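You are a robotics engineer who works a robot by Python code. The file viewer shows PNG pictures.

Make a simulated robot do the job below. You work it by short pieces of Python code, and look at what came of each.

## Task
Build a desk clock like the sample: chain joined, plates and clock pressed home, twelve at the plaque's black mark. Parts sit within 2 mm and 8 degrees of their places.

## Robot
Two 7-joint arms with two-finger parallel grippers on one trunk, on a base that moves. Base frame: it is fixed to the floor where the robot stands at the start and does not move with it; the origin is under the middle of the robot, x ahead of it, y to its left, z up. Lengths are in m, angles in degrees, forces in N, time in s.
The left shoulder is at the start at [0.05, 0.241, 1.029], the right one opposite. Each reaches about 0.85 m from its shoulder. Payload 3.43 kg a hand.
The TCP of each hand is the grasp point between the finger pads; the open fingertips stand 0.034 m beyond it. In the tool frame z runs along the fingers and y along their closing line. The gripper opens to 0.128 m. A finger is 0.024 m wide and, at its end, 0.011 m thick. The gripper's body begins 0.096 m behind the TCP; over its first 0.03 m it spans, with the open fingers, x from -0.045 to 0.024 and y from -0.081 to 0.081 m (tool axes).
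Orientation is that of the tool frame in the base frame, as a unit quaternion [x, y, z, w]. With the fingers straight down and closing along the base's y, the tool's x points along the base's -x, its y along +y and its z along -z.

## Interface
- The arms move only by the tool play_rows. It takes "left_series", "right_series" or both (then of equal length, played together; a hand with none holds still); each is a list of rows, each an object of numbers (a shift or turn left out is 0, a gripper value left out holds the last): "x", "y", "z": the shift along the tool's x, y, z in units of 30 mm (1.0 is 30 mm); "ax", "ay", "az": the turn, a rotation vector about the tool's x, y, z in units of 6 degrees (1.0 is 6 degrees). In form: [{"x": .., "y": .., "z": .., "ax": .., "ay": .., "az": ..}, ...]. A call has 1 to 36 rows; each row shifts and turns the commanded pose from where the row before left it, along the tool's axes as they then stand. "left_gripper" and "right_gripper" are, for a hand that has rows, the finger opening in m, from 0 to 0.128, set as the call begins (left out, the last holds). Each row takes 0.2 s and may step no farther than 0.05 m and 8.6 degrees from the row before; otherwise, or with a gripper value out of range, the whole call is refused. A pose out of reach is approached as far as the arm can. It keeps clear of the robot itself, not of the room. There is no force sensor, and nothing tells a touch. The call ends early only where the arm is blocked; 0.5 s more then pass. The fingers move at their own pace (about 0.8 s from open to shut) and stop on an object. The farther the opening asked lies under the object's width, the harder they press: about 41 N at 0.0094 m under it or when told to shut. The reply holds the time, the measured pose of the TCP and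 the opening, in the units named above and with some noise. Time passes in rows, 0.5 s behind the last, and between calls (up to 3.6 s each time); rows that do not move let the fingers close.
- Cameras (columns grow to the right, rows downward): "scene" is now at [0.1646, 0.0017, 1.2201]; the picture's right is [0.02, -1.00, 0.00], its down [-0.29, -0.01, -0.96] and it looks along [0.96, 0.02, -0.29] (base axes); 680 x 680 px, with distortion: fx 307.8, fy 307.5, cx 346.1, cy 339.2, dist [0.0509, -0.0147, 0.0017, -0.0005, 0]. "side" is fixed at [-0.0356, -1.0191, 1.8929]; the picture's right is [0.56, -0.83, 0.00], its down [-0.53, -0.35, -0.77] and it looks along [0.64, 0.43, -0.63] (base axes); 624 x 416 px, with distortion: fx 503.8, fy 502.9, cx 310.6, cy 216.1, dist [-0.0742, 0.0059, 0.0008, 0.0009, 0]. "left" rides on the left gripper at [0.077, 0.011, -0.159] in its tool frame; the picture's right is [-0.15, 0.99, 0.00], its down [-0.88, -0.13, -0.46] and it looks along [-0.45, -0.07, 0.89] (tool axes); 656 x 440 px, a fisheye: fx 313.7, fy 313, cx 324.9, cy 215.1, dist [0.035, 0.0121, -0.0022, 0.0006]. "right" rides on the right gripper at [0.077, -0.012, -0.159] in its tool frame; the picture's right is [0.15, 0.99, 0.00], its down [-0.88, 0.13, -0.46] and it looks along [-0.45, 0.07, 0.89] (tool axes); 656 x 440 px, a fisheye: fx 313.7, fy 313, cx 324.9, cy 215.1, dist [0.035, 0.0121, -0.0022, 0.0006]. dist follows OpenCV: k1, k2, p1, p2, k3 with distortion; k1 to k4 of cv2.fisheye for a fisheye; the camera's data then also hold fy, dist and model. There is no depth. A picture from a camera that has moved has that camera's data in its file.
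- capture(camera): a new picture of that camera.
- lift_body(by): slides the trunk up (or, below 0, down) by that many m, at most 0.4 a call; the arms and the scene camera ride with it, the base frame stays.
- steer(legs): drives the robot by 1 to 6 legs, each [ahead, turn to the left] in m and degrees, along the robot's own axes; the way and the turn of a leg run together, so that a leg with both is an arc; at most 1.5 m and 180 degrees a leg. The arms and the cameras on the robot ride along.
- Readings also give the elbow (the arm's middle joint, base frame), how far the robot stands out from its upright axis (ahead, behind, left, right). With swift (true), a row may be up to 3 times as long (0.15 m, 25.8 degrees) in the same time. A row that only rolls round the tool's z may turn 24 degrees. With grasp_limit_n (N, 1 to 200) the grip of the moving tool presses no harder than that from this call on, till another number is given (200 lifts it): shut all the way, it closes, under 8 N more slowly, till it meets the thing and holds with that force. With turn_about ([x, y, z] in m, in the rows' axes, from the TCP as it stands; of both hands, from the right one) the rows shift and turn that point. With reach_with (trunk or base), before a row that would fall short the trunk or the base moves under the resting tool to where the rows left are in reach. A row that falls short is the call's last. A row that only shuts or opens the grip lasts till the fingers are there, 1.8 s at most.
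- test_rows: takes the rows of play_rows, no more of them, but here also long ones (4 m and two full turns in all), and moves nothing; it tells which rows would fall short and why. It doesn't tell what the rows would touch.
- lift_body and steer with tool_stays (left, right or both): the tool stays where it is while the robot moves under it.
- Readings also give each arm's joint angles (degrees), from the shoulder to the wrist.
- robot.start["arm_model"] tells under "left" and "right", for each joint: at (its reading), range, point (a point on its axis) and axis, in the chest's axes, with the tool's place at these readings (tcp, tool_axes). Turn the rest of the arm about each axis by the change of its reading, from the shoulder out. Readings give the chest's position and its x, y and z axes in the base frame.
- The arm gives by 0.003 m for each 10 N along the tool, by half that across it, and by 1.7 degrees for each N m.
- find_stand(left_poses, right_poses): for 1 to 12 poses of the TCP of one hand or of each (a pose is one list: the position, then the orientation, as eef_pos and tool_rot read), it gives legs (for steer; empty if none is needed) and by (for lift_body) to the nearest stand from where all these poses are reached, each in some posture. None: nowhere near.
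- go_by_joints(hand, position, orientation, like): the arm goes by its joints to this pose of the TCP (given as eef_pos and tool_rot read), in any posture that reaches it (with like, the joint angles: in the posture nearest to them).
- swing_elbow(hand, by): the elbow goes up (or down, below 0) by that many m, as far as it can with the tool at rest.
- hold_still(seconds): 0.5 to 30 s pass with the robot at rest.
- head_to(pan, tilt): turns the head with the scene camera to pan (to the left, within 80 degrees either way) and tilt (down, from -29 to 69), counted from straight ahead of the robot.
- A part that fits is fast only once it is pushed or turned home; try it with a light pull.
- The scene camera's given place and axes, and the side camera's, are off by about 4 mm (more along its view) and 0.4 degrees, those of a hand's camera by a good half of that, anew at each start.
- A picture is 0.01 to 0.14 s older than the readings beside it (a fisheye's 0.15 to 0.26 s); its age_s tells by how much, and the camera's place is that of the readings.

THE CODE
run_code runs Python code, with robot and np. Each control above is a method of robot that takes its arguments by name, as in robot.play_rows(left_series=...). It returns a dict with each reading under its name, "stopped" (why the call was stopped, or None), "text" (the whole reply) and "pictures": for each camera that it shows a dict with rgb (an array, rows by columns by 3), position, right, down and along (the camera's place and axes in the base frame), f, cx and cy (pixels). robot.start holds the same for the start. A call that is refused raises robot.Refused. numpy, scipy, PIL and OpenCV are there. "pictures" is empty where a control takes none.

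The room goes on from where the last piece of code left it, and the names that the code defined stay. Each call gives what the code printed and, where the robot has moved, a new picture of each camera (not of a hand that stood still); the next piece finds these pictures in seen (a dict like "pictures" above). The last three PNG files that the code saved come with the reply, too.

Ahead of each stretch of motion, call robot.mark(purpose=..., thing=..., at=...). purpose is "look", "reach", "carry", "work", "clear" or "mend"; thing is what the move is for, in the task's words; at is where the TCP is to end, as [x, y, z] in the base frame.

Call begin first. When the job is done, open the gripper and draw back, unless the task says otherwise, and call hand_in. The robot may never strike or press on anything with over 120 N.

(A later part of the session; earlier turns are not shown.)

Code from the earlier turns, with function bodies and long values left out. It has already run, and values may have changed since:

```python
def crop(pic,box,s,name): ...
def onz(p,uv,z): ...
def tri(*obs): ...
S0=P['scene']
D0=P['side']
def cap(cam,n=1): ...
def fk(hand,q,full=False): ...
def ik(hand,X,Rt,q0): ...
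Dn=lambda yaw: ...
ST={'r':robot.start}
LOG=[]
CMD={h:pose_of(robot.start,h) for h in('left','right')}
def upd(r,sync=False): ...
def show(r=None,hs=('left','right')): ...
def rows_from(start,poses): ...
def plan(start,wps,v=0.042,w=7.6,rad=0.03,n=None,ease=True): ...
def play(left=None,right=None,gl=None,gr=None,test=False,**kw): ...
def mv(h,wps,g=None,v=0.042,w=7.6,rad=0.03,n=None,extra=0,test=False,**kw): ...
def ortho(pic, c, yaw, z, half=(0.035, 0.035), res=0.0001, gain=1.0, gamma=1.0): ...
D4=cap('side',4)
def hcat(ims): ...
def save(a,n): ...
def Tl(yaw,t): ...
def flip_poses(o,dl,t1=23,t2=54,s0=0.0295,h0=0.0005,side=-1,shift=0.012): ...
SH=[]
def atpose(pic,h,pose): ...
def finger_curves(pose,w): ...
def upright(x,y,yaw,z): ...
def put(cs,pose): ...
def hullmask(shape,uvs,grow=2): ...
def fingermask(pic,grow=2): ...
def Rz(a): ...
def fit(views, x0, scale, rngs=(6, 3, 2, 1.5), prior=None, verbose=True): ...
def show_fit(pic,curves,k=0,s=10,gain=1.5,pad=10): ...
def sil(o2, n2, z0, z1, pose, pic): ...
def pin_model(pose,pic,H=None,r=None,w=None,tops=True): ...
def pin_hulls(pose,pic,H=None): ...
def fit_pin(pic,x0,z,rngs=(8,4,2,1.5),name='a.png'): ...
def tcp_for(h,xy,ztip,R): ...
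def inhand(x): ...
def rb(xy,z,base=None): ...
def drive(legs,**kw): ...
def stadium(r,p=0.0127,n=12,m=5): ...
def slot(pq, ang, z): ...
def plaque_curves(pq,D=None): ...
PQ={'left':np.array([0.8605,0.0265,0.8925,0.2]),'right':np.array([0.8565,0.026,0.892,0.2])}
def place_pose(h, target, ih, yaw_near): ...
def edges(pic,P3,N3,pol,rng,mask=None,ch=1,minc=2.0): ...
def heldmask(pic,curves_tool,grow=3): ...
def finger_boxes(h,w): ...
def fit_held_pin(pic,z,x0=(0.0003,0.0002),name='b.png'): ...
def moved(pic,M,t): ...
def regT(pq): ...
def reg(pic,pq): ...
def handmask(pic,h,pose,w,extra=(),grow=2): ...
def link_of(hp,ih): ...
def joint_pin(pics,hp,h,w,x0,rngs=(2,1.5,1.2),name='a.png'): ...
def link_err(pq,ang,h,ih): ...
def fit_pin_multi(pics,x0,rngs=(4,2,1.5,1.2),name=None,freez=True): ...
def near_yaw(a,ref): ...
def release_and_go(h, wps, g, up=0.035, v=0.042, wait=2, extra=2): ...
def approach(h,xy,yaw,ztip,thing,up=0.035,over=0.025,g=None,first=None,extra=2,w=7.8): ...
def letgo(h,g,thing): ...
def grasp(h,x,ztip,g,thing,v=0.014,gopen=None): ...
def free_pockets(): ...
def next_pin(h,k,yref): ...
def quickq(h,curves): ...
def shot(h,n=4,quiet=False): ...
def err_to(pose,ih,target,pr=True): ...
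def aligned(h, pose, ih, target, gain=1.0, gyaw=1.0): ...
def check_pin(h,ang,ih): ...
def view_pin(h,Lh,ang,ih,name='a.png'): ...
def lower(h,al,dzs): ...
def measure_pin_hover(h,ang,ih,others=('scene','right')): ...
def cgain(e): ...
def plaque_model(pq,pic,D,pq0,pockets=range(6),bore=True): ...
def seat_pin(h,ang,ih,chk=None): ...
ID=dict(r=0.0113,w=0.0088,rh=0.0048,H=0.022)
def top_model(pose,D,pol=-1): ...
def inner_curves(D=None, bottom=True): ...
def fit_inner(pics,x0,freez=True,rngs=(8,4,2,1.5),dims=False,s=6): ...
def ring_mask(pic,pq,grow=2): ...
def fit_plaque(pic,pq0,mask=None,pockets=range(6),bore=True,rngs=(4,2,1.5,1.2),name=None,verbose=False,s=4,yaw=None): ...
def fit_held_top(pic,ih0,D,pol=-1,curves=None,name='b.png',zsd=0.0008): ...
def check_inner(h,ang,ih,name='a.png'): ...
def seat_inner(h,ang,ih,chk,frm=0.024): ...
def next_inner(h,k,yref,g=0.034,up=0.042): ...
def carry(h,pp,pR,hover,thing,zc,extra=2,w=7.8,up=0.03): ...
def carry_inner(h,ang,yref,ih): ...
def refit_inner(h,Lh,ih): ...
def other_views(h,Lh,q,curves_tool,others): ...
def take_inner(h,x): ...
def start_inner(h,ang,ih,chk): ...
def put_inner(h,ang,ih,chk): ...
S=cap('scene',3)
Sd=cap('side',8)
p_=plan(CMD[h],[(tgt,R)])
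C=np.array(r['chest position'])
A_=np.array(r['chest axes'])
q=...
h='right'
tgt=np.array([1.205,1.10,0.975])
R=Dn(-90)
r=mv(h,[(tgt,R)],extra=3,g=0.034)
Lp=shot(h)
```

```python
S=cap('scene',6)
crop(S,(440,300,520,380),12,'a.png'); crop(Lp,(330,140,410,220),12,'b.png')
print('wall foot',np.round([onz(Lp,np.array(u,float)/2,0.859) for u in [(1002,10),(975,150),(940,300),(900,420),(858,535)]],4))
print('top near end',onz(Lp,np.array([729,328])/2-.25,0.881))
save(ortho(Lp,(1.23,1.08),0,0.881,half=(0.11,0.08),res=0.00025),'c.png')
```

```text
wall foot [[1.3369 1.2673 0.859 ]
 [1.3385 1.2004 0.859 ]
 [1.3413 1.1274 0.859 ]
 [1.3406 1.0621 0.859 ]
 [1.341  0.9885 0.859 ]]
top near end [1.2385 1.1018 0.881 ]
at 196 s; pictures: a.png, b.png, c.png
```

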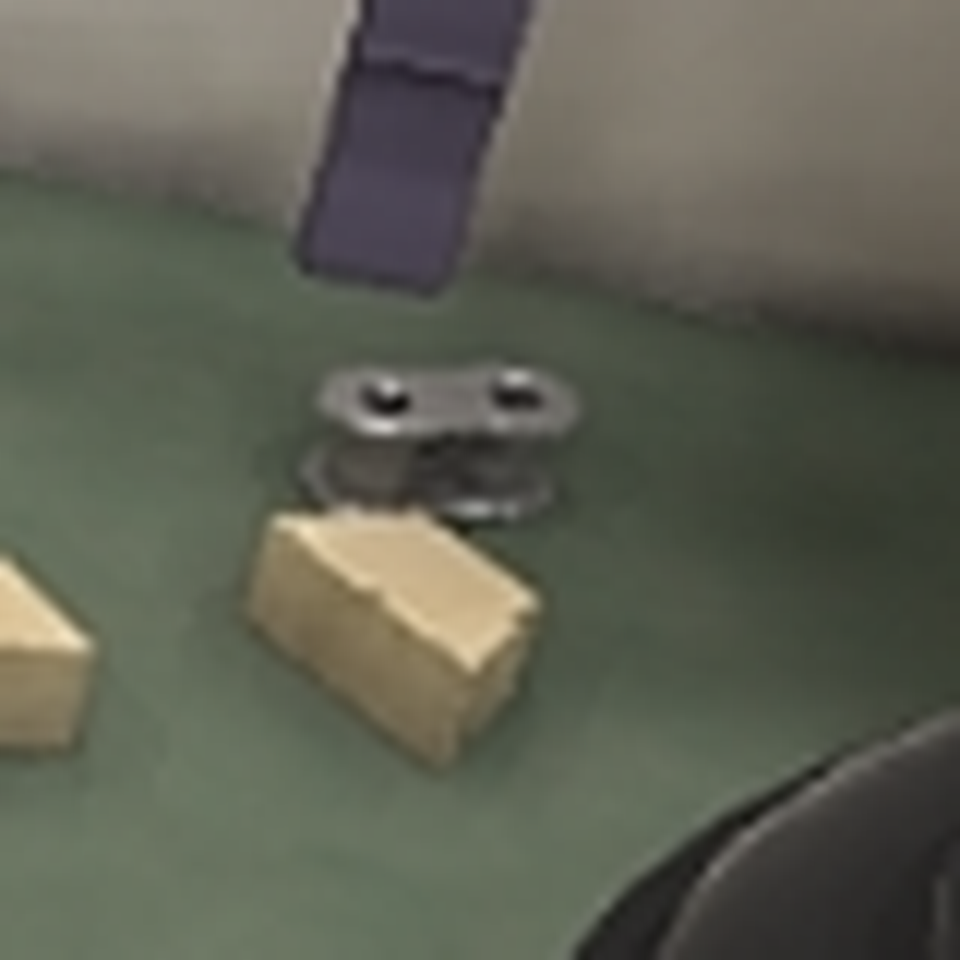

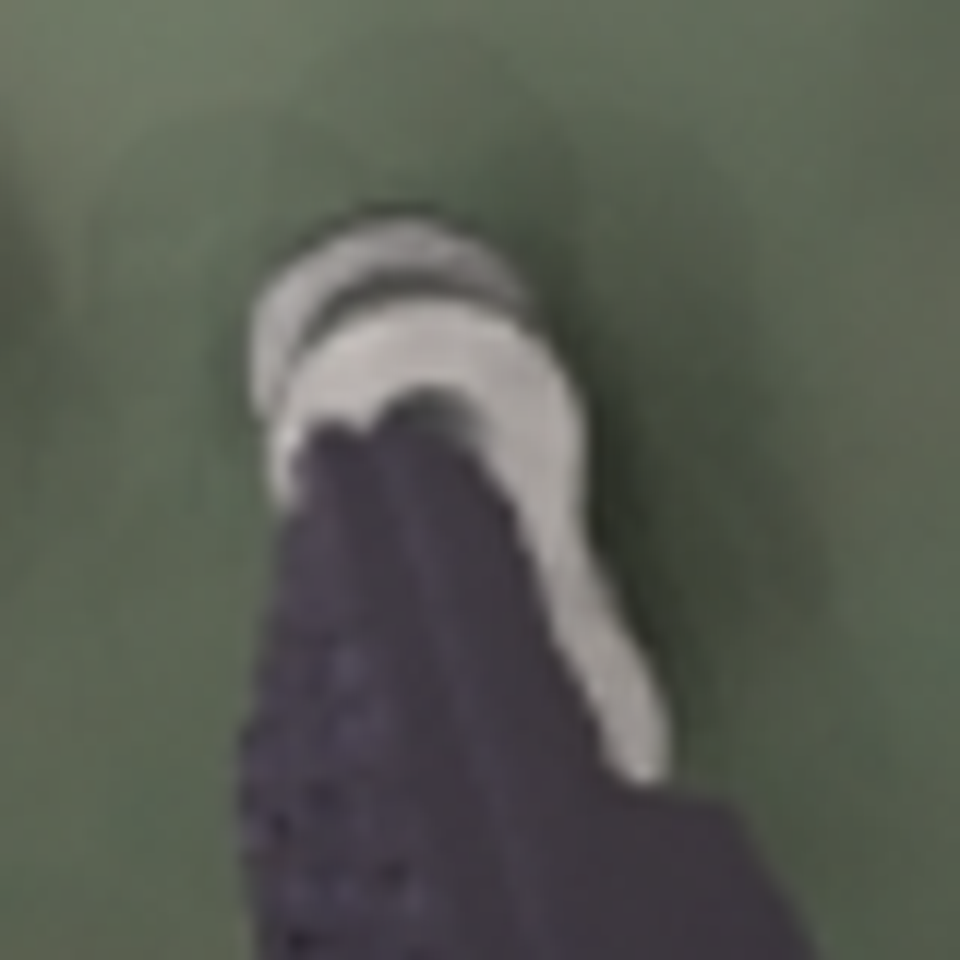

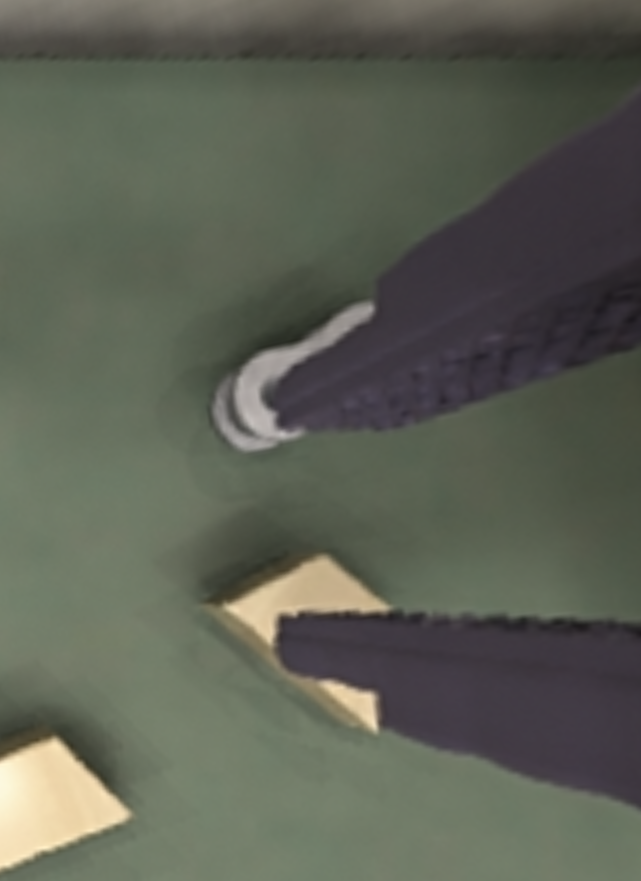

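```python
x,im=fit_inner([Lp],[1.2475,1.079,-65,0.881],freez=False,rngs=(3,2,1.5),s=10)
print(x)
c=x[:2]; yw=x[2]; zt=0.859
approach(h,c,yw,zt+ID['H']+0.008,'inner link',extra=4,up=0,over=0.02); show(); Lp=shot(h)
x,im=fit_inner([Lp],[c[0],c[1],yw,zt+ID['H']],freez=True,rngs=(6,3,2,1.5),s=8); save(im,'c.png')
```

```text
fit [  1.2476   1.079  -62.1235] n 25 medres 0.09 sd [0.0001 0.0001 0.6277]
[  1.2476   1.079  -62.1235]
t 198.7 stopped None base [0.5006, 0.9986, 86.6] chest [0.5013, 0.9994, 1.1257] out [0.429, 0.28, 0.582, 0.809]
left [0.2138 1.3963 1.0182] yaw 86.76 err mm [ 4.4 -1.4 -1.8] deg [-0.16  0.17  0.46] grip 0.0243 [109.8, 67.4, -88.5, 115.0, 105.6, -104.7, 49.8]
right [1.2463 1.0784 0.9258] yaw -62.26 err mm [-0.4 -0.1  1.9] deg [-0.18  0.37 -0.14] grip 0.0342 [75.4, 119.6, -79.8, 75.5, -82.3, 89.7, -74.8]
shot 83 cmd [1.2467 1.0785 0.9239] cam-cmd [ 0.3 -1.   1.6] [-0.21  0.46 -0.07] read-cmd [-0.4 -0.1  1.9] [-0.18  0.37 -0.14] grip 0.0342
fit [  1.2494   1.0779 -62.7525   0.8795] n 102 medres 0.17 sd [0.0001 0.0001 0.185  0.0004]
at 199 s; pictures: scene, right, side, c.png
```

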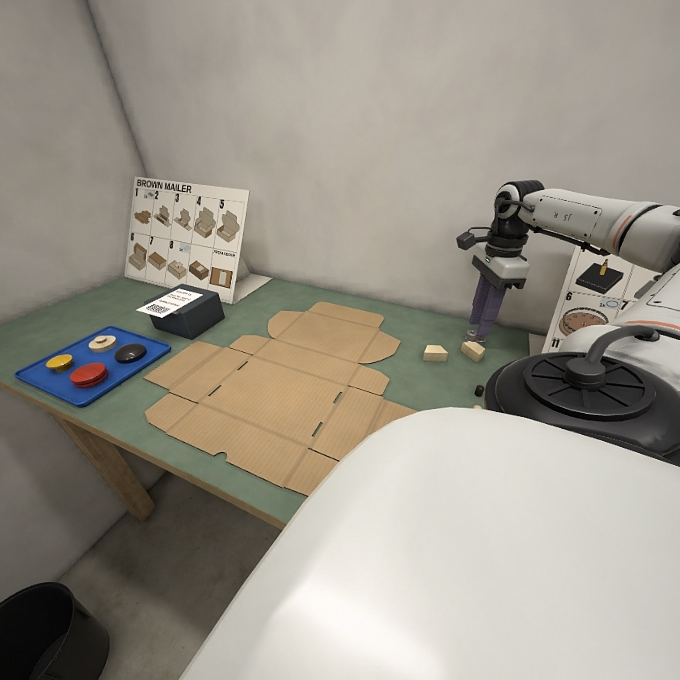

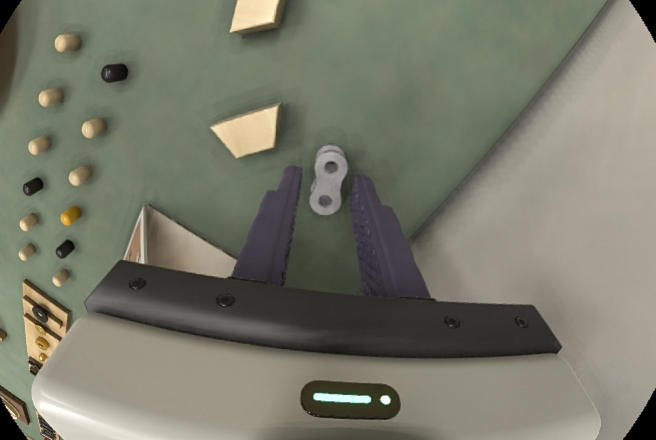

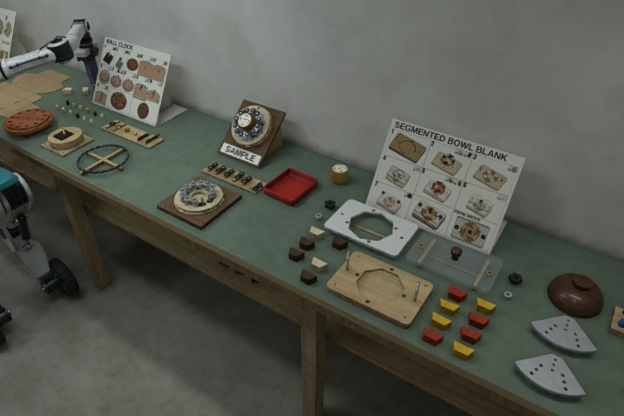

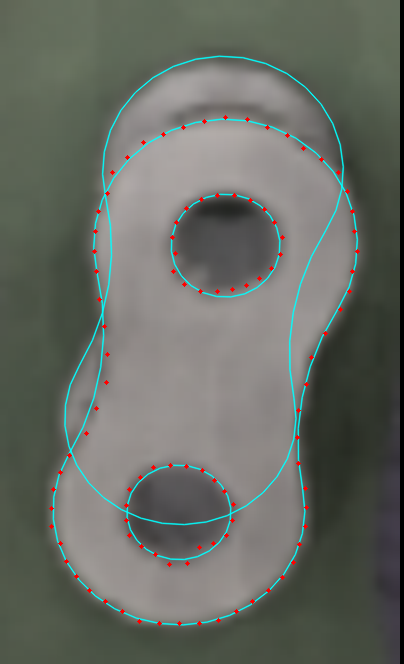

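```python
IH=take_inner(h,x); show(); print(IH[0])
```

```text
grip 0.0228
fit [0.0004 0.0008 0.0133] n 96 medres 0.20 sd [0.0002 0.0001 0.0004]
t 201.1 stopped None base [0.5006, 0.9986, 86.6] chest [0.5013, 0.9994, 1.1257] out [0.429, 0.28, 0.582, 0.811]
left [0.2139 1.3963 1.0182] yaw 86.76 err mm [ 4.5 -1.4 -1.8] deg [-0.16  0.17  0.46] grip 0.0243 [109.8, 67.4, -88.5, 115.0, 105.6, -104.7, 49.8]
right [1.2494 1.0762 0.8948] yaw -62.67 err mm [ 0.9 -1.3  0.8] deg [-0.23  0.28  0.08] grip 0.0228 [76.2, 119.1, -85.6, 75.3, -81.4, 84.6, -74.7]
[0.0004 0.0008 0.0133]
at 201 s; pictures: scene, right, side, b.png
```

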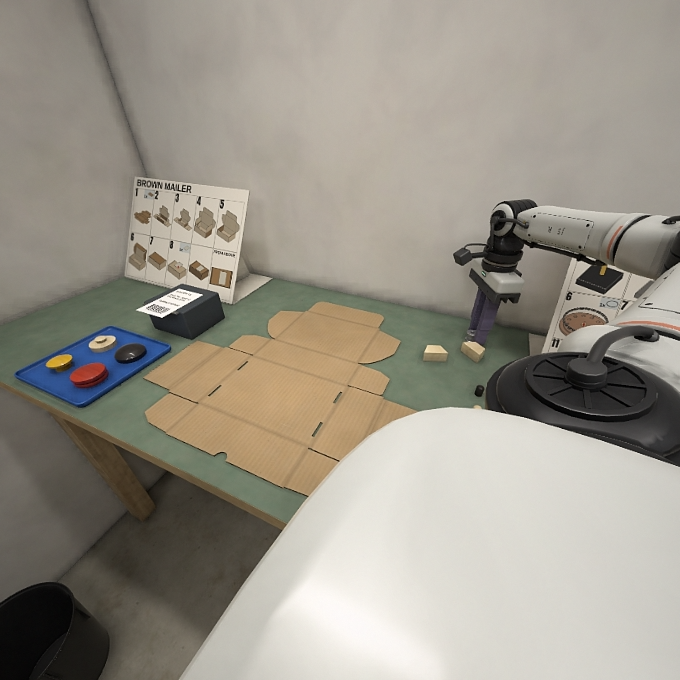

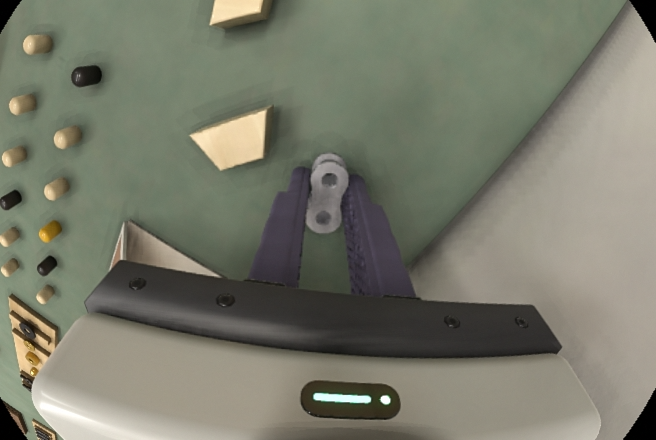

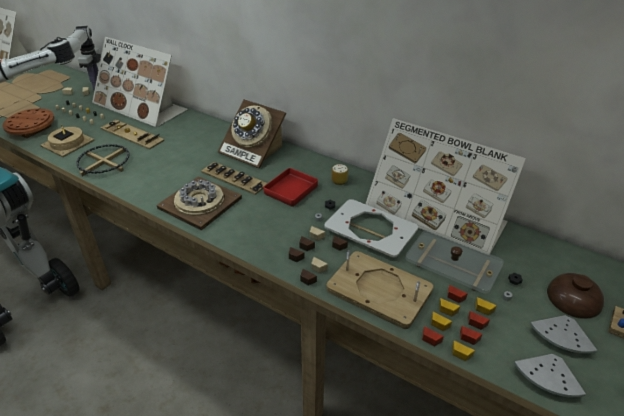

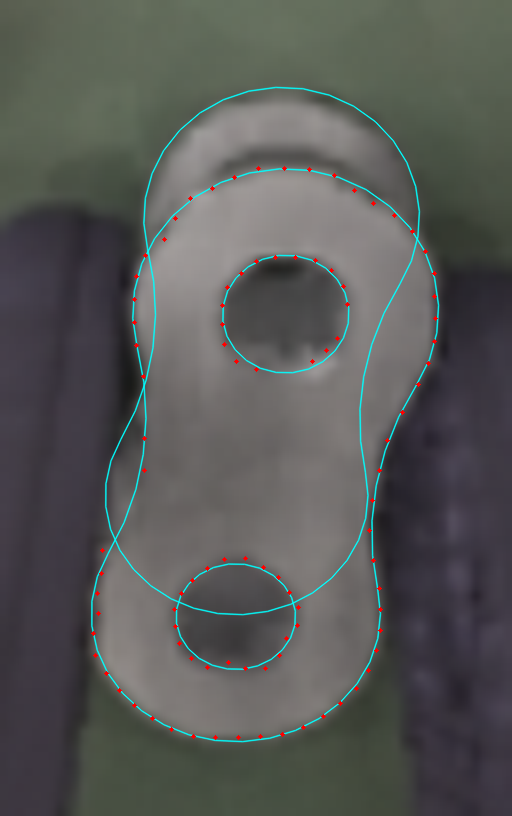

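```python
print(robot.start['stands out'], robot.start['left_eef_pos'], robot.start['chest position'])
prev=None
for l in LOG:
    k=tuple(np.round(l['robot x, y, heading'],2))
    if k!=prev: print(l['t'],l['robot x, y, heading'],l['stands out'],l['chest position'],l['text'][:150].replace('\n',' '))
    prev=k
save(hcat([D0['rgb'],D4['rgb']]),'a.png'); save(S0['rgb'],'b.png'); save(SH[81]['rgb'],'c.png')
```

```text
[0.399, 0.28, 0.414, 0.425] [0.3541, 0.1153, 1.1612] [-0.001, -0.0005, 1.028]
2.0 [-0.0004, 0.004, 0.1] [0.399, 0.28, 0.446, 0.457] [-0.0005, 0.0006, 1.1275] t: 2.0 left_eef_pos: [0.3542, 0.1153, 1.1607] left_tool_rot: [-0.001, 1.0, -0.001, -0.001] left_grip_width: 0.1281 left_joint angles: [135.6, 31.4, -9
11.8 [0.4374, -0.6697, -56.7] [0.426, 0.28, 0.555, 0.579] [0.438, -0.6696, 1.1289] t: 11.8 left_eef_pos: [0.872, -0.8371, 1.1] left_tool_rot: [0.474, 0.881, 0.001, 0.001] left_grip_width: 0.0501 left_joint angles: [129.8, 56.8, -99.3
46.6 [0.4407, 0.0037, 0.3] [0.383, 0.28, 0.601, 0.579] [0.4422, 0.0067, 1.1286] t: 46.6 left_eef_pos: [0.772, 0.3363, 1.0268] left_tool_rot: [-0.134, 0.991, 0.0, 0.001] left_grip_width: 0.0064 left_joint angles: [110.2, 75.9, -84.
191.2 [0.5006, 0.9988, 86.6] [0.485, 0.28, 0.583, 0.468] [0.5001, 0.9992, 1.1277] t: 191.2 left_eef_pos: [0.2127, 1.3974, 1.017] left_tool_rot: [-0.687, 0.727, 0.0, -0.002] left_grip_width: 0.0243 left_joint angles: [109.7, 67.5, -8
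at 201 s; pictures: a.png, b.png, c.png
```

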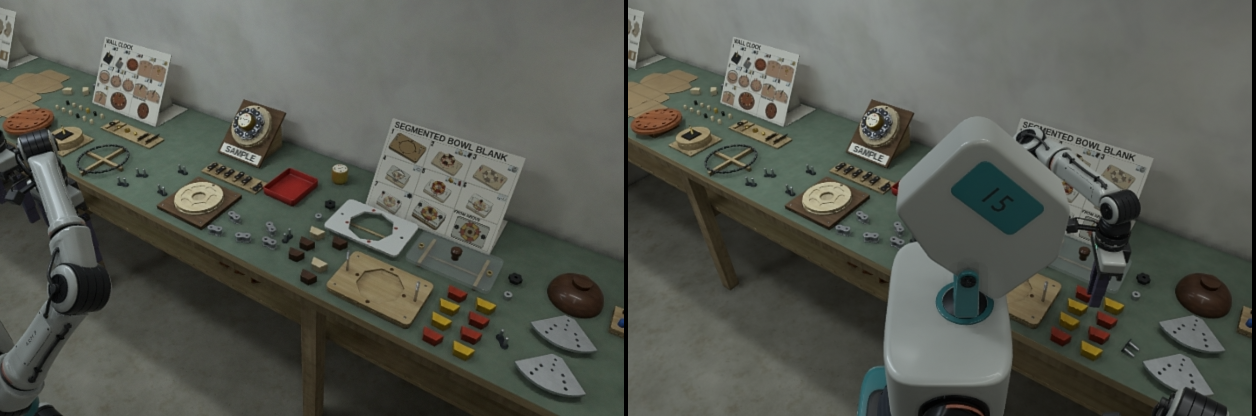

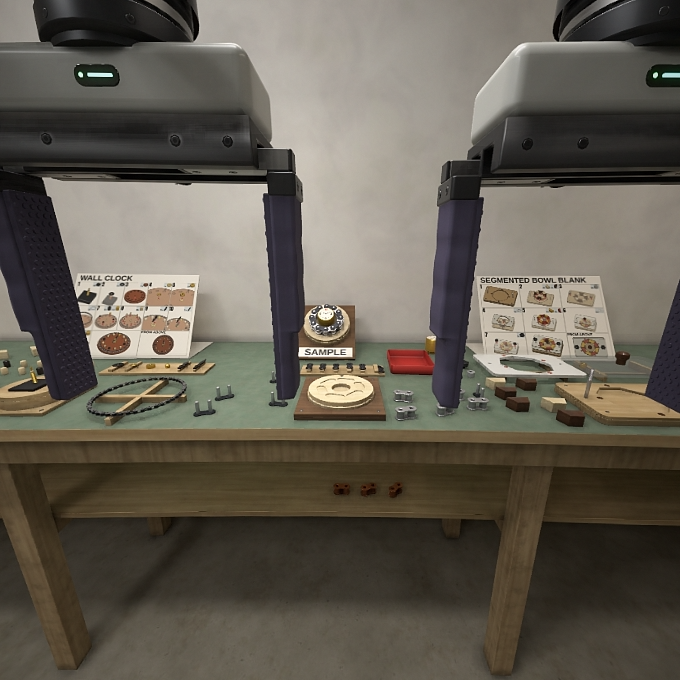

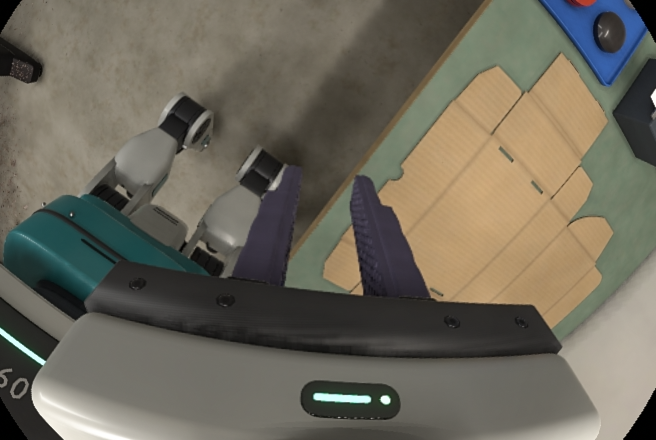

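```python
p=SH[81]; b=[0.5006,0.9988,86.6]
for z in (0.2,0.3,0.4,0.5,0.6):
    print(z,[np.round(Rz(-b[2])@(onz(p,np.array(u,float),z)-[b[0],b[1],0]),3) for u in [(188,120),(265,172),(200,100),(275,150)]])
# teal hip front
for z in (0.6,0.7,0.8):
    print('hip',z,[np.round(Rz(-b[2])@(onz(p,np.array(u,float),z)-[b[0],b[1],0]),3) for u in [(50,192),(220,272)]])
print(tri((S0,np.array([368.,490])),(D0,np.array([240.,271]))))
for z in (0.4,0.5,0.6): print(z,onz(S0,np.array([340.,518]),z))
print(tri((S0,np.array([505.,672])),(D0,np.array([313.,415]))), onz(S0,np.array([500.,672]),0))
crop(seen['side'],(0,140,130,320),5,'a.png')
```

```text
0.2 [array([0.044, 0.181, 0.2  ]), array([ 0.049, -0.146,  0.2  ]), array([0.128, 0.18 , 0.2  ]), array([ 0.136, -0.128,  0.2  ])]
0.3 [array([0.085, 0.154, 0.3  ]), array([ 0.09, -0.14,  0.3 ]), array([0.16 , 0.153, 0.3  ]), array([ 0.168, -0.125,  0.3  ])]
0.4 [array([0.126, 0.127, 0.4  ]), array([ 0.13 , -0.135,  0.4  ]), array([0.193, 0.126, 0.4  ]), array([ 0.2  , -0.121,  0.4  ])]
0.5 [array([0.167, 0.1  , 0.5  ]), array([ 0.171, -0.13 ,  0.5  ]), array([0.226, 0.1  , 0.5  ]), array([ 0.232, -0.118,  0.5  ])]
0.6 [array([0.208, 0.074, 0.6  ]), array([ 0.211, -0.125,  0.6  ]), array([0.259, 0.073, 0.6  ]), array([ 0.264, -0.114,  0.6  ])]
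hip 0.6 [array([-0.206,  0.356,  0.6  ]), array([-0.089, -0.177,  0.6  ])]
hip 0.7 [array([-0.098,  0.284,  0.7  ]), array([-0.   , -0.163,  0.7  ])]
hip 0.8 [array([0.01 , 0.211, 0.8  ]), array([ 0.089, -0.149,  0.8  ])]
(array([ 0.9278, -0.0492,  0.5229]), [array([-0.16, -0.49]), array([-0.04,  0.36])])
0.4 [0.9439 0.0351 0.4   ]
0.5 [0.8489 0.031  0.5   ]
0.6 [0.7538 0.027  0.6   ]
(array([ 0.8113, -0.4535,  0.0178]), [array([-2.26, -7.46]), array([-1.61,  3.57])]) [ 0.8034 -0.4442  0.    ]
at 201 s; pictures: a.png
```

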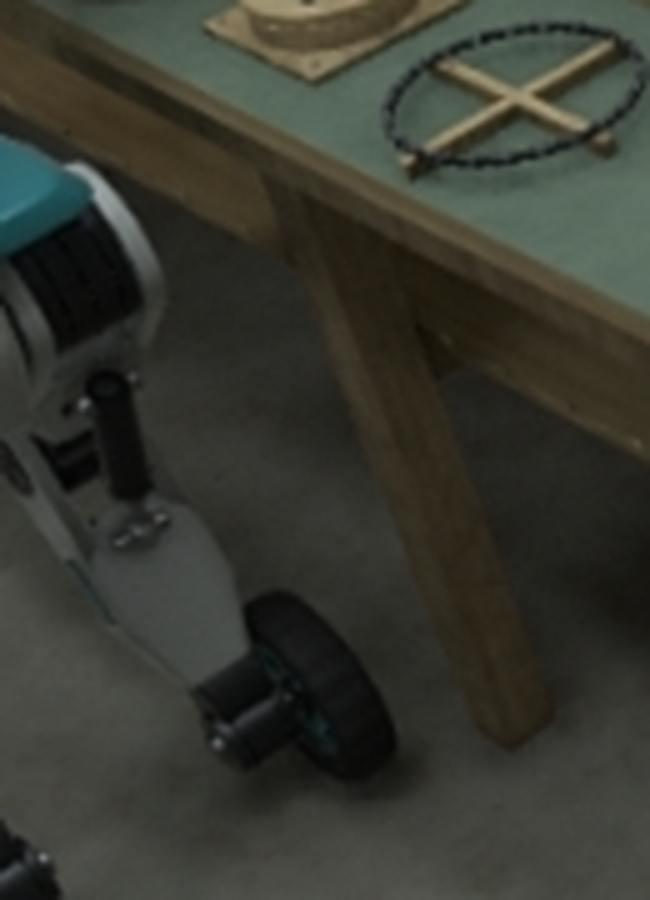

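```python
p0,R0=CMD[h]; tp=rb((0.32,-0.33),1.01); tR=Dn(86.6-60)
robot.mark(purpose='carry',thing='inner link onto two pins',at=[0.847,-0.015,0.95])
s0=(p0+[0,0,0.008],R0)
p_=[(p0+[0,0,0.002],R0),s0]+plan(s0,[(p0+[-0.01,0,0.075],R0),(np.array([1.14,1.12,0.985]),Dn(-52)),(tp,tR)],rad=0.04,v=0.04)
r=robot.test_rows(right_series=rows_from(CMD[h],p_)); print(len(p_),r['text'])
if 'every row is in reach' in r['text']:
    r=play(right=p_); show(); print(r['right_elbow'])
```

```text
18 every row is in reach
t 205.1 stopped None base [0.5006, 0.9986, 86.6] chest [0.5018, 0.9986, 1.1276] out [0.429, 0.28, 0.583, 0.606]
left [0.2139 1.3963 1.0183] yaw 86.76 err mm [ 4.5 -1.4 -1.7] deg [-0.16  0.17  0.46] grip 0.0243 [109.3, 67.5, -88.4, 115.2, 105.3, -104.5, 49.8]
right [0.8474 1.2947 1.0118] yaw 26.49 err mm [-1.6 -3.8  1.8] deg [ 0.03 -0.11 -0.11] grip 0.0228 [76.8, 75.6, -48.8, 127.6, -74.4, 114.3, -65.8]
[1.0474, 1.1063, 1.1249]
at 205 s; pictures: scene, right, side
```

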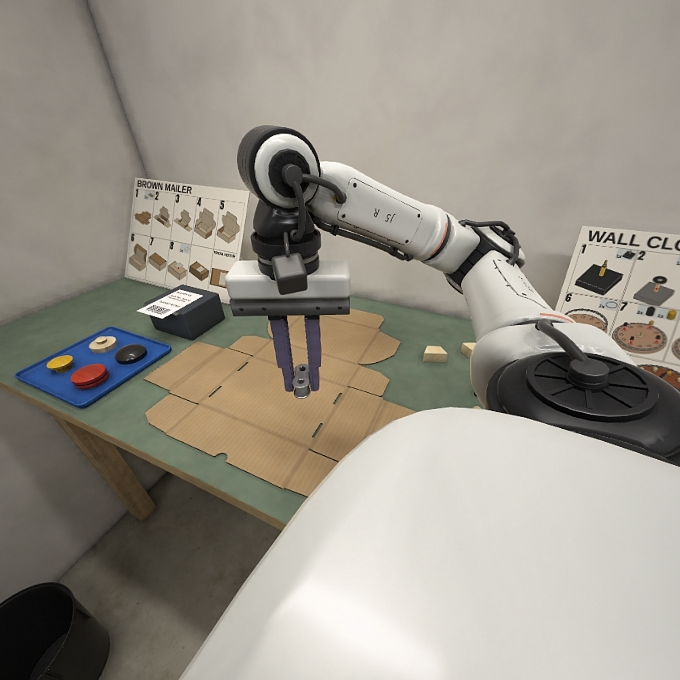

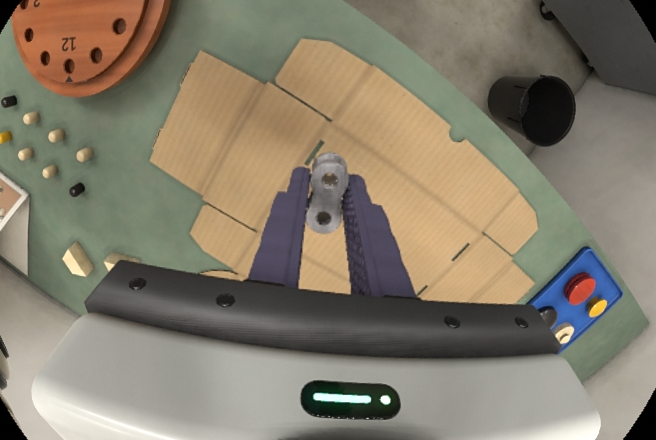

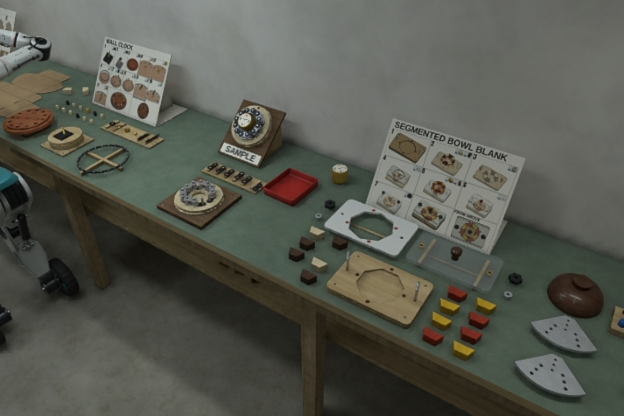

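```python
robot.mark(purpose='carry',thing='inner link onto two pins',at=[0.847,-0.015,0.95])
r=drive([[-0.98,4.4]]); print(r['text'][-600:])
b=r['robot x, y, heading']
if r['stopped'] is None and b[0]<0.505:
    r=drive([[0,-b[2]]])
    r=upd(robot.head_to(pan=0,tilt=55)); show()
```

```text
t 210.3 stopped None base [0.4776, 0.0146, 90.8] chest [0.4774, 0.0165, 1.1258] out [0.429, 0.28, 0.583, 0.606]
left [0.1616 0.3929 1.0166] yaw 90.81 err mm [ 3.6  1.6 -3.4] deg [-0.08  0.24  0.31] grip 0.0243 [109.3, 67.5, -88.4, 115.2, 105.3, -104.5, 49.8]
right [0.8043 0.3365 1.012 ] yaw 30.49 err mm [ 1.2 -2.7  2. ] deg [ 0.11  0.03 -0.31] grip 0.0228 [76.8, 75.7, -48.8, 127.6, -74.4, 114.3, -65.7]
ngles: [109.3, 67.5, -88.4, 115.2, 105.3, -104.5, 49.8]
left_elbow: [-0.0425, 0.1878, 1.1744]
right_eef_pos: [0.8043, 0.3365, 1.012]
right_tool_rot: [-0.263, 0.965, 0.001, 0.0]
right_grip_width: 0.0228
right_joint angles: [76.8, 75.7, -48.8, 127.6, -74.4, 114.3, -65.7]
right_elbow: [1.0138, 0.1684, 1.1191]
trunk travel left (down, up): [-0.299, 0.102]
robot x, y, heading: [0.4776, 0.0146, 90.8]
stands out: [0.429, 0.28, 0.583, 0.606]
chest position: [0.4774, 0.0165, 1.1258]
chest axes: [[-0.0135, 0.9999, -0.0003], [-0.9999, -0.0135, 0.0001], [0.0001, 0.0003, 1.0]]
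head pan, tilt: [-62.0, 36.0]
t 214.5 stopped None base [0.4784, 0.0135, 1.0] chest [0.4775, 0.0164, 1.1258] out [0.429, 0.28, 0.583, 0.606]
left [0.8529 0.3358 1.0162] yaw 1.15 err mm [-1.1  1.4 -3.8] deg [0.11 0.12 0.45] grip 0.0243 [109.3, 67.4, -88.3, 115.2, 105.3, -104.5, 49.9]
right [ 0.8033 -0.3076  1.0118] yaw -59.08 err mm [-0.8  3.3  1.8] deg [-0.1   0.06 -0.08] grip 0.0228 [76.7, 75.6, -48.8, 127.5, -74.5, 114.3, -65.8]
t 216.2 stopped None base [0.4784, 0.0135, 1.0] chest [0.4774, 0.0163, 1.1258] out [0.429, 0.28, 0.583, 0.606]
left [0.8528 0.3356 1.0162] yaw 1.15 err mm [-1.2  1.2 -3.8] deg [0.11 0.12 0.45] grip 0.0243 [109.3, 67.5, -88.3, 115.2, 105.3, -104.5, 49.9]
right [ 0.8032 -0.3078  1.0119] yaw -59.08 err mm [-0.9  3.1  1.9] deg [-0.1   0.06 -0.08] grip 0.0228 [76.7, 75.7, -48.8, 127.5, -74.5, 114.3, -65.8]
at 216 s; pictures: scene, right, left, side
```

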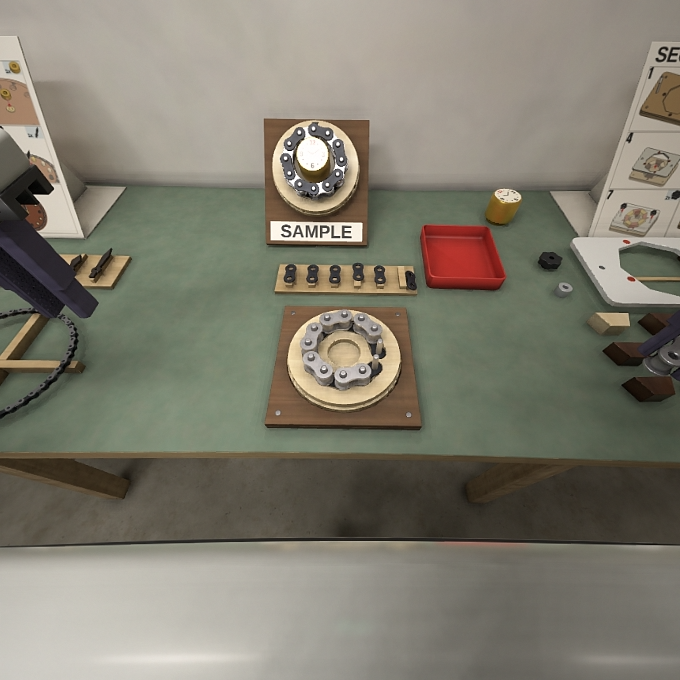

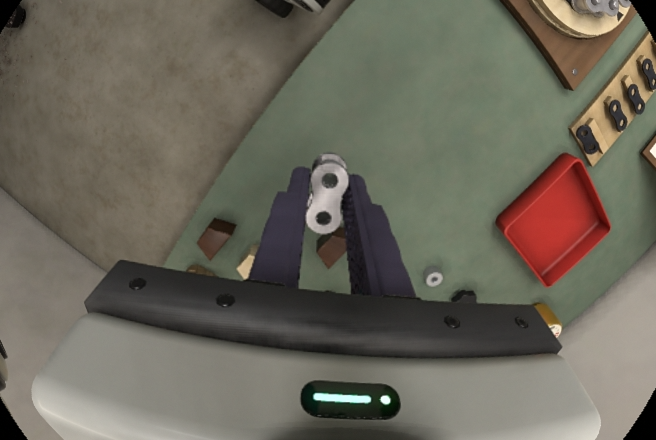

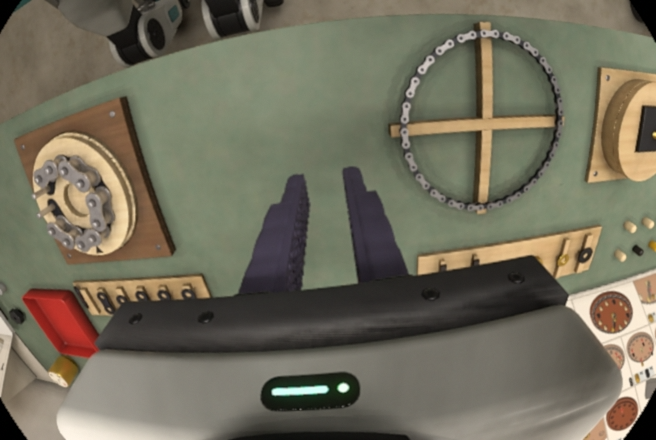

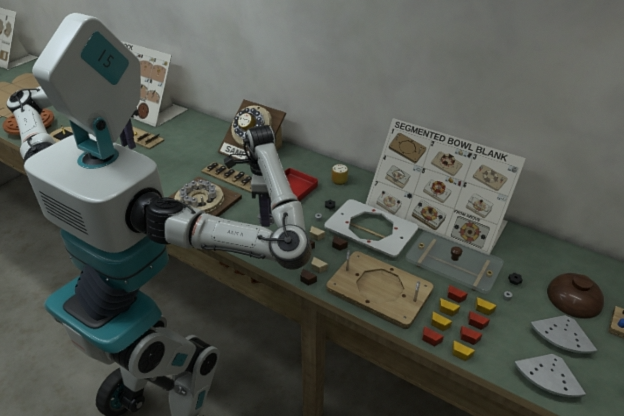

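```python
S10=cap('scene',10); print(S10['position'])
q=fit_plaque(S10,PQ['scene'],ring_mask(S10,PQ['scene']),[],rngs=(5,3,2,1.5),name='a.png',verbose=True,s=6); print(q,PQ)
crop(S10,(270,250,430,305),9,'b.png'); crop(S10,(270,110,370,220),10,'c.png')
```

```text
[0.6215 0.0191 1.2611]
fit [0.8589 0.0269 0.8915 0.1645] n 141 medres 0.13 sd [0.0001 0.0001 0.0002 0.1501]
[0.8589 0.0269 0.8915 0.1645] {'left': array([0.8595, 0.027 , 0.893 , 0.2   ]), 'right': array([0.8615, 0.0267, 0.8915, 0.1565]), 'scene': array([0.8588, 0.0266, 0.8918, 0.161 ])}
at 216 s; pictures: a.png, b.png, c.png
```

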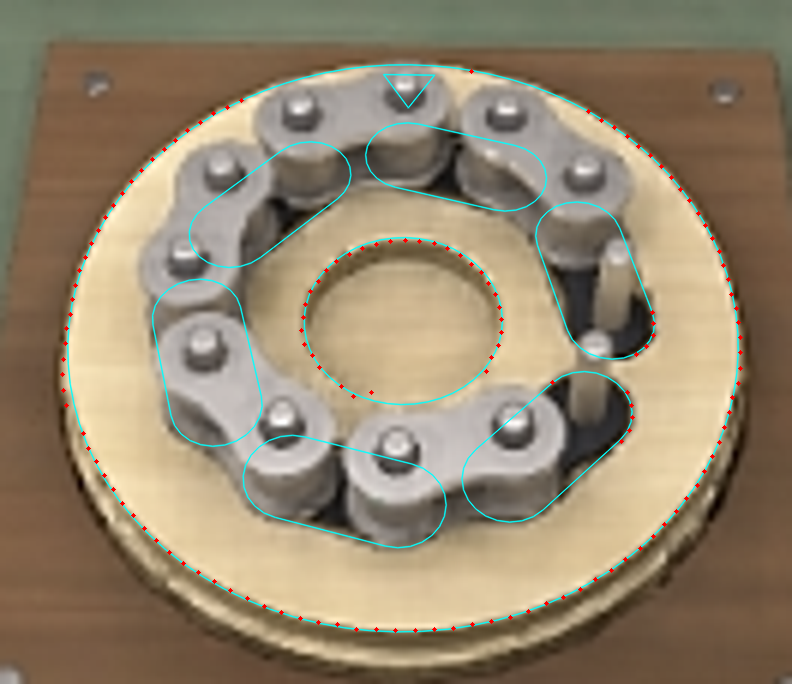

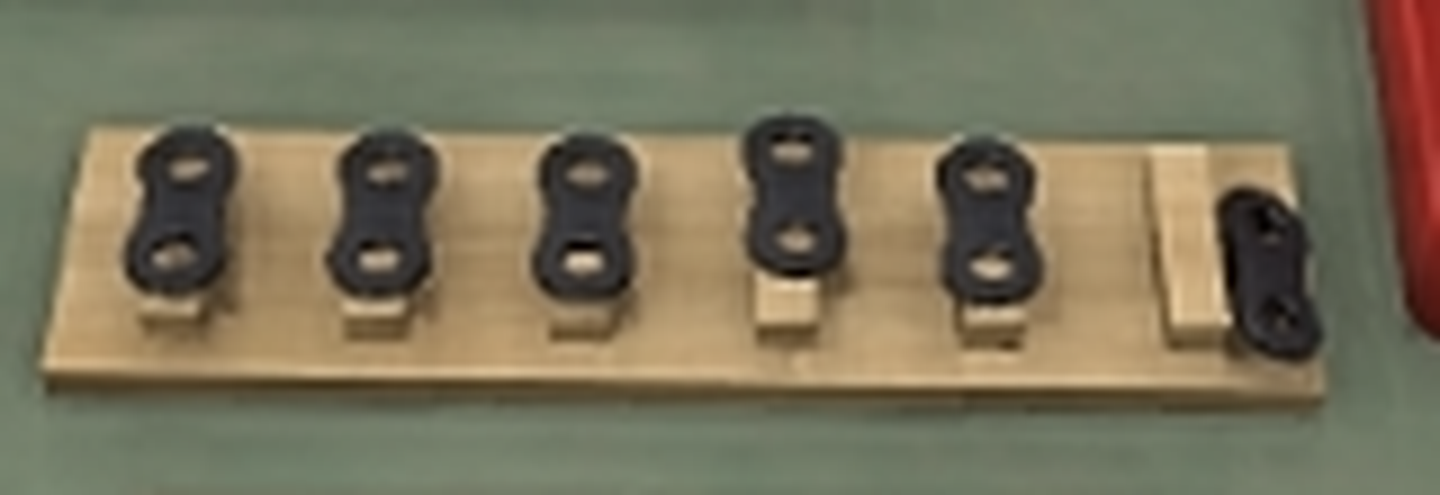

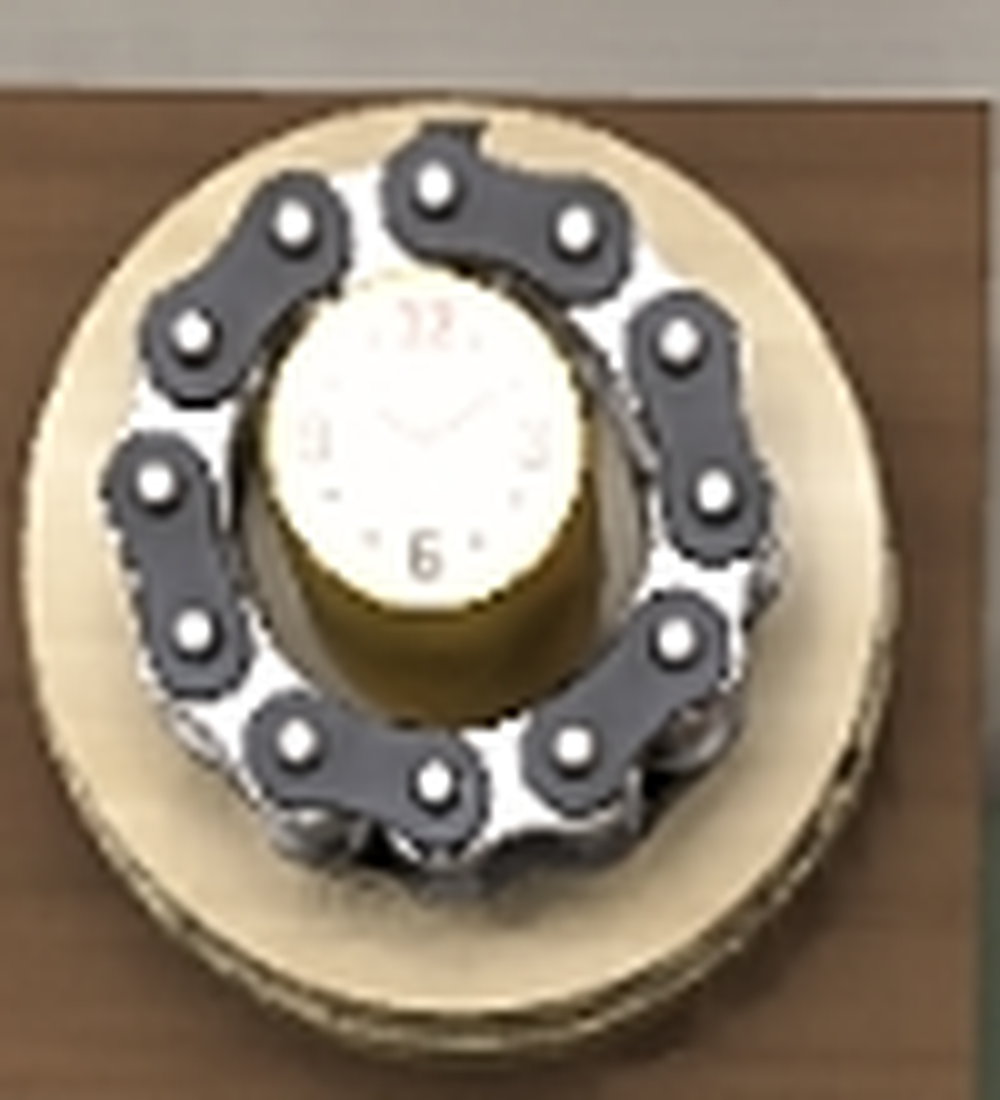

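```python
h='right'; ang=-105
Lh=shot(h); IH=refit_inner(h,Lh,IH); print(IH[0])
pp,pR=place_pose(h,slot(PQ[h],ang,PQ[h][2]+ID['H']),IH,-15)
robot.mark(purpose='carry',thing='inner link onto two pins',at=[float(v) for v in pp])
r=mv(h,[(pp+[0,0,0.06],pR),(pp+[0,0,0.0345],pR)],rad=0.022,v=0.04,extra=4); show()
chk=check_inner(h,ang,IH); PQ[h]=chk[1]
```

```text
shot 85 cmd [ 0.8041 -0.3109  1.01  ] cam-cmd [-2.1  4.   1.1] [-0.16  0.12 -0.02] read-cmd [-0.9  3.1  1.9] [-0.1   0.06 -0.08] grip 0.0228
fit [-0.0006  0.001   0.015 ] n 98 medres 0.21 sd [0.0002 0.0001 0.0004]
[-0.0006  0.001   0.015 ]
t 219.1 stopped None base [0.4784, 0.0135, 1.0] chest [0.4774, 0.0163, 1.1261] out [0.429, 0.28, 0.583, 0.393]
left [0.8528 0.3357 1.0162] yaw 1.15 err mm [-1.2  1.3 -3.8] deg [0.11 0.12 0.45] grip 0.0243 [108.5, 67.5, -87.5, 115.2, 105.1, -104.7, 50.0]
right [ 0.8482 -0.0169  0.9652] yaw -14.93 err mm [-0.3  3.   2.2] deg [-0.   -0.   -0.09] grip 0.0228 [95.1, 21.5, -81.8, 109.8, -82.1, 97.8, -74.8]
shot 86 cmd [ 0.8485 -0.0199  0.963 ] cam-cmd [-1.   2.5  0.9] [-0.09  0.07 -0.01] read-cmd [-0.3  3.   2.2] [-0.   -0.   -0.09] grip 0.0228
fit [0.862  0.0248 0.8892 0.2618] n 99 medres 0.13 sd [0.     0.     0.0001 0.1672]
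  part vs place: along -1.03, inward 1.77, up 36.85 mm, turn -0.12; tilt [0.04 0.1 ]
at 219 s; pictures: scene, right, side, b.png, a.png
```

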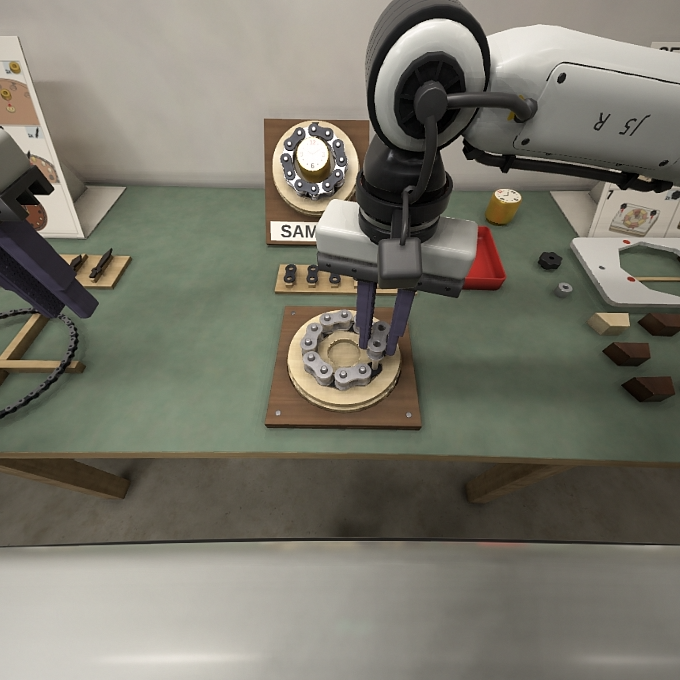

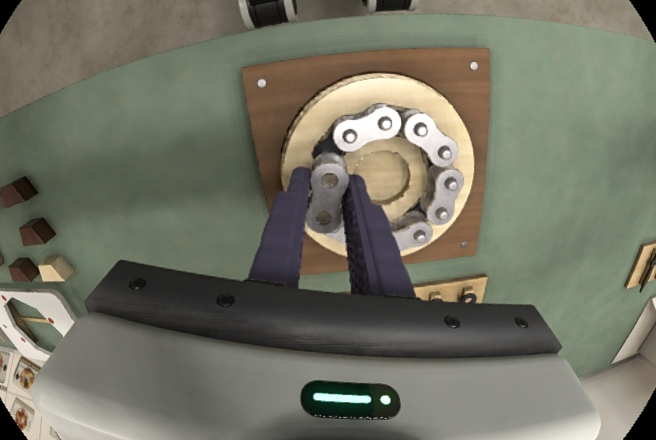

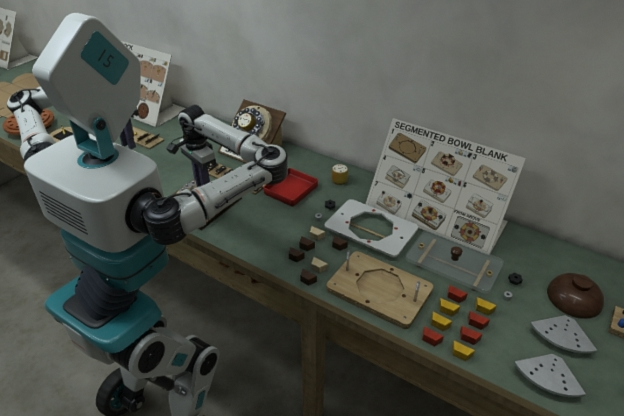

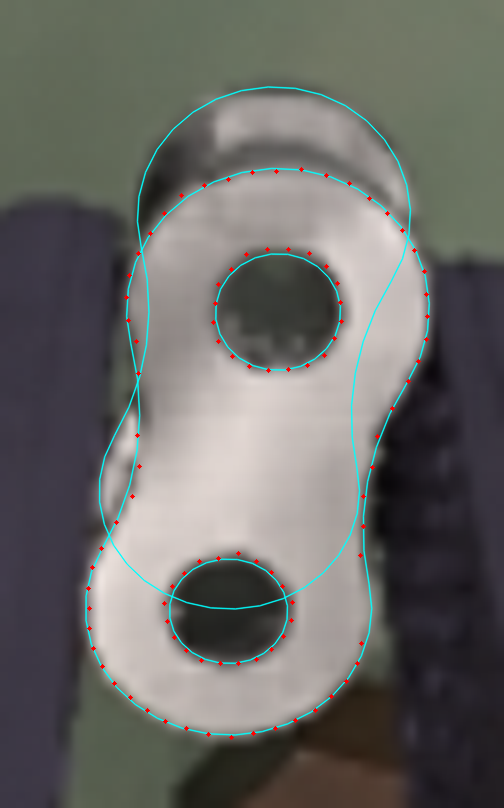

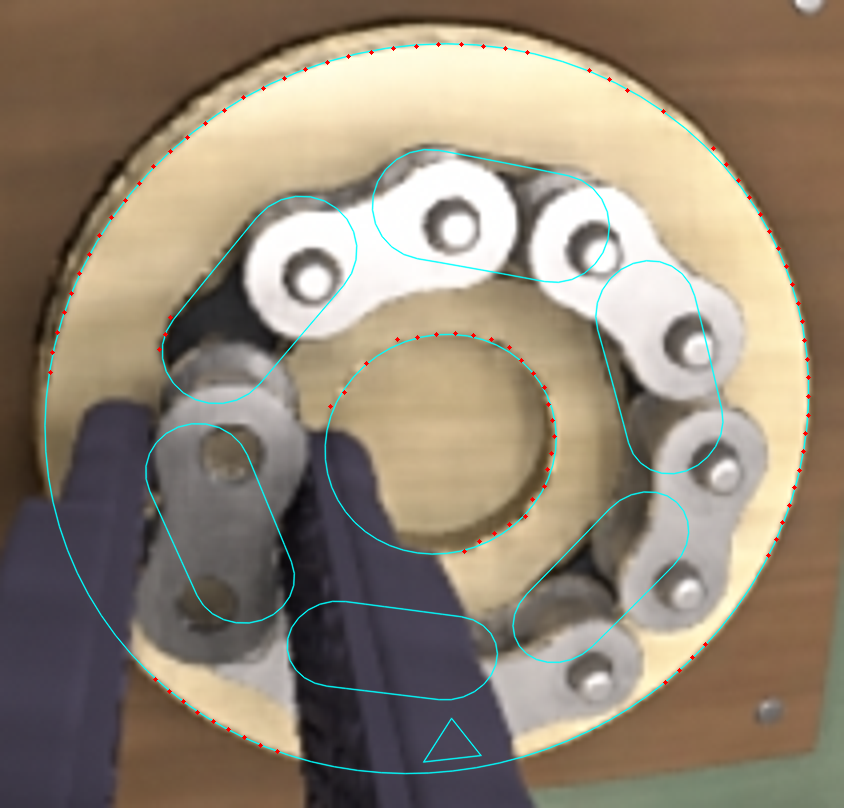

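```python
IH=inhand([-0.0001,0.0009,0.0141,0])
c=put_inner(h,ang,IH,chk); show()
```

```text
part vs place: along -1.58, inward 1.63, up 37.73 mm, turn -0.12; tilt [0.04 0.1 ]
shot 87 cmd [ 0.8494 -0.0215  0.9473] cam-cmd [-1.4  3.   0.3] [-0.14 -0.05 -0.18] read-cmd [-2.5  4.1  1.3] [-0.01 -0.11 -0.2 ] grip 0.0228
fit [0.8628 0.0247 0.8892 0.2652] n 103 medres 0.15 sd [0.     0.     0.0001 0.1876]
  part vs place: along -1.11, inward 0.16, up 21.93 mm, turn -0.17; tilt [-0.08  0.12]
shot 88 cmd [ 0.8499 -0.0217  0.9248] cam-cmd [-1.5  4.1  3.3] [-0.15  0.08 -0.35] read-cmd [-1.7  4.6  3. ] [-0.   -0.   -0.29] grip 0.0228
fit [0.8632 0.0244 0.8879 0.25  ] n 97 medres 0.14 sd [0.     0.     0.0001 0.17  ]
  part vs place: along -1.02, inward 0.25, up 0.80 mm, turn -0.24; tilt [0.04 0.17]
t 221.9 stopped None base [0.4784, 0.0135, 1.0] chest [0.4772, 0.0162, 1.1262] out [0.429, 0.28, 0.583, 0.395]
left [0.8527 0.3356 1.0162] yaw 1.15 err mm [-1.3  1.2 -3.8] deg [0.11 0.12 0.45] grip 0.0243 [108.5, 67.5, -87.5, 115.3, 105.1, -104.7, 50.0]
right [ 0.8482 -0.0171  0.9278] yaw -14.93 err mm [-1.7  4.6  3. ] deg [-0.   -0.   -0.29] grip 0.0228 [91.4, 22.2, -84.8, 111.1, -86.7, 94.9, -74.8]
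at 222 s; pictures: scene, right, side, a.png, c.png
```

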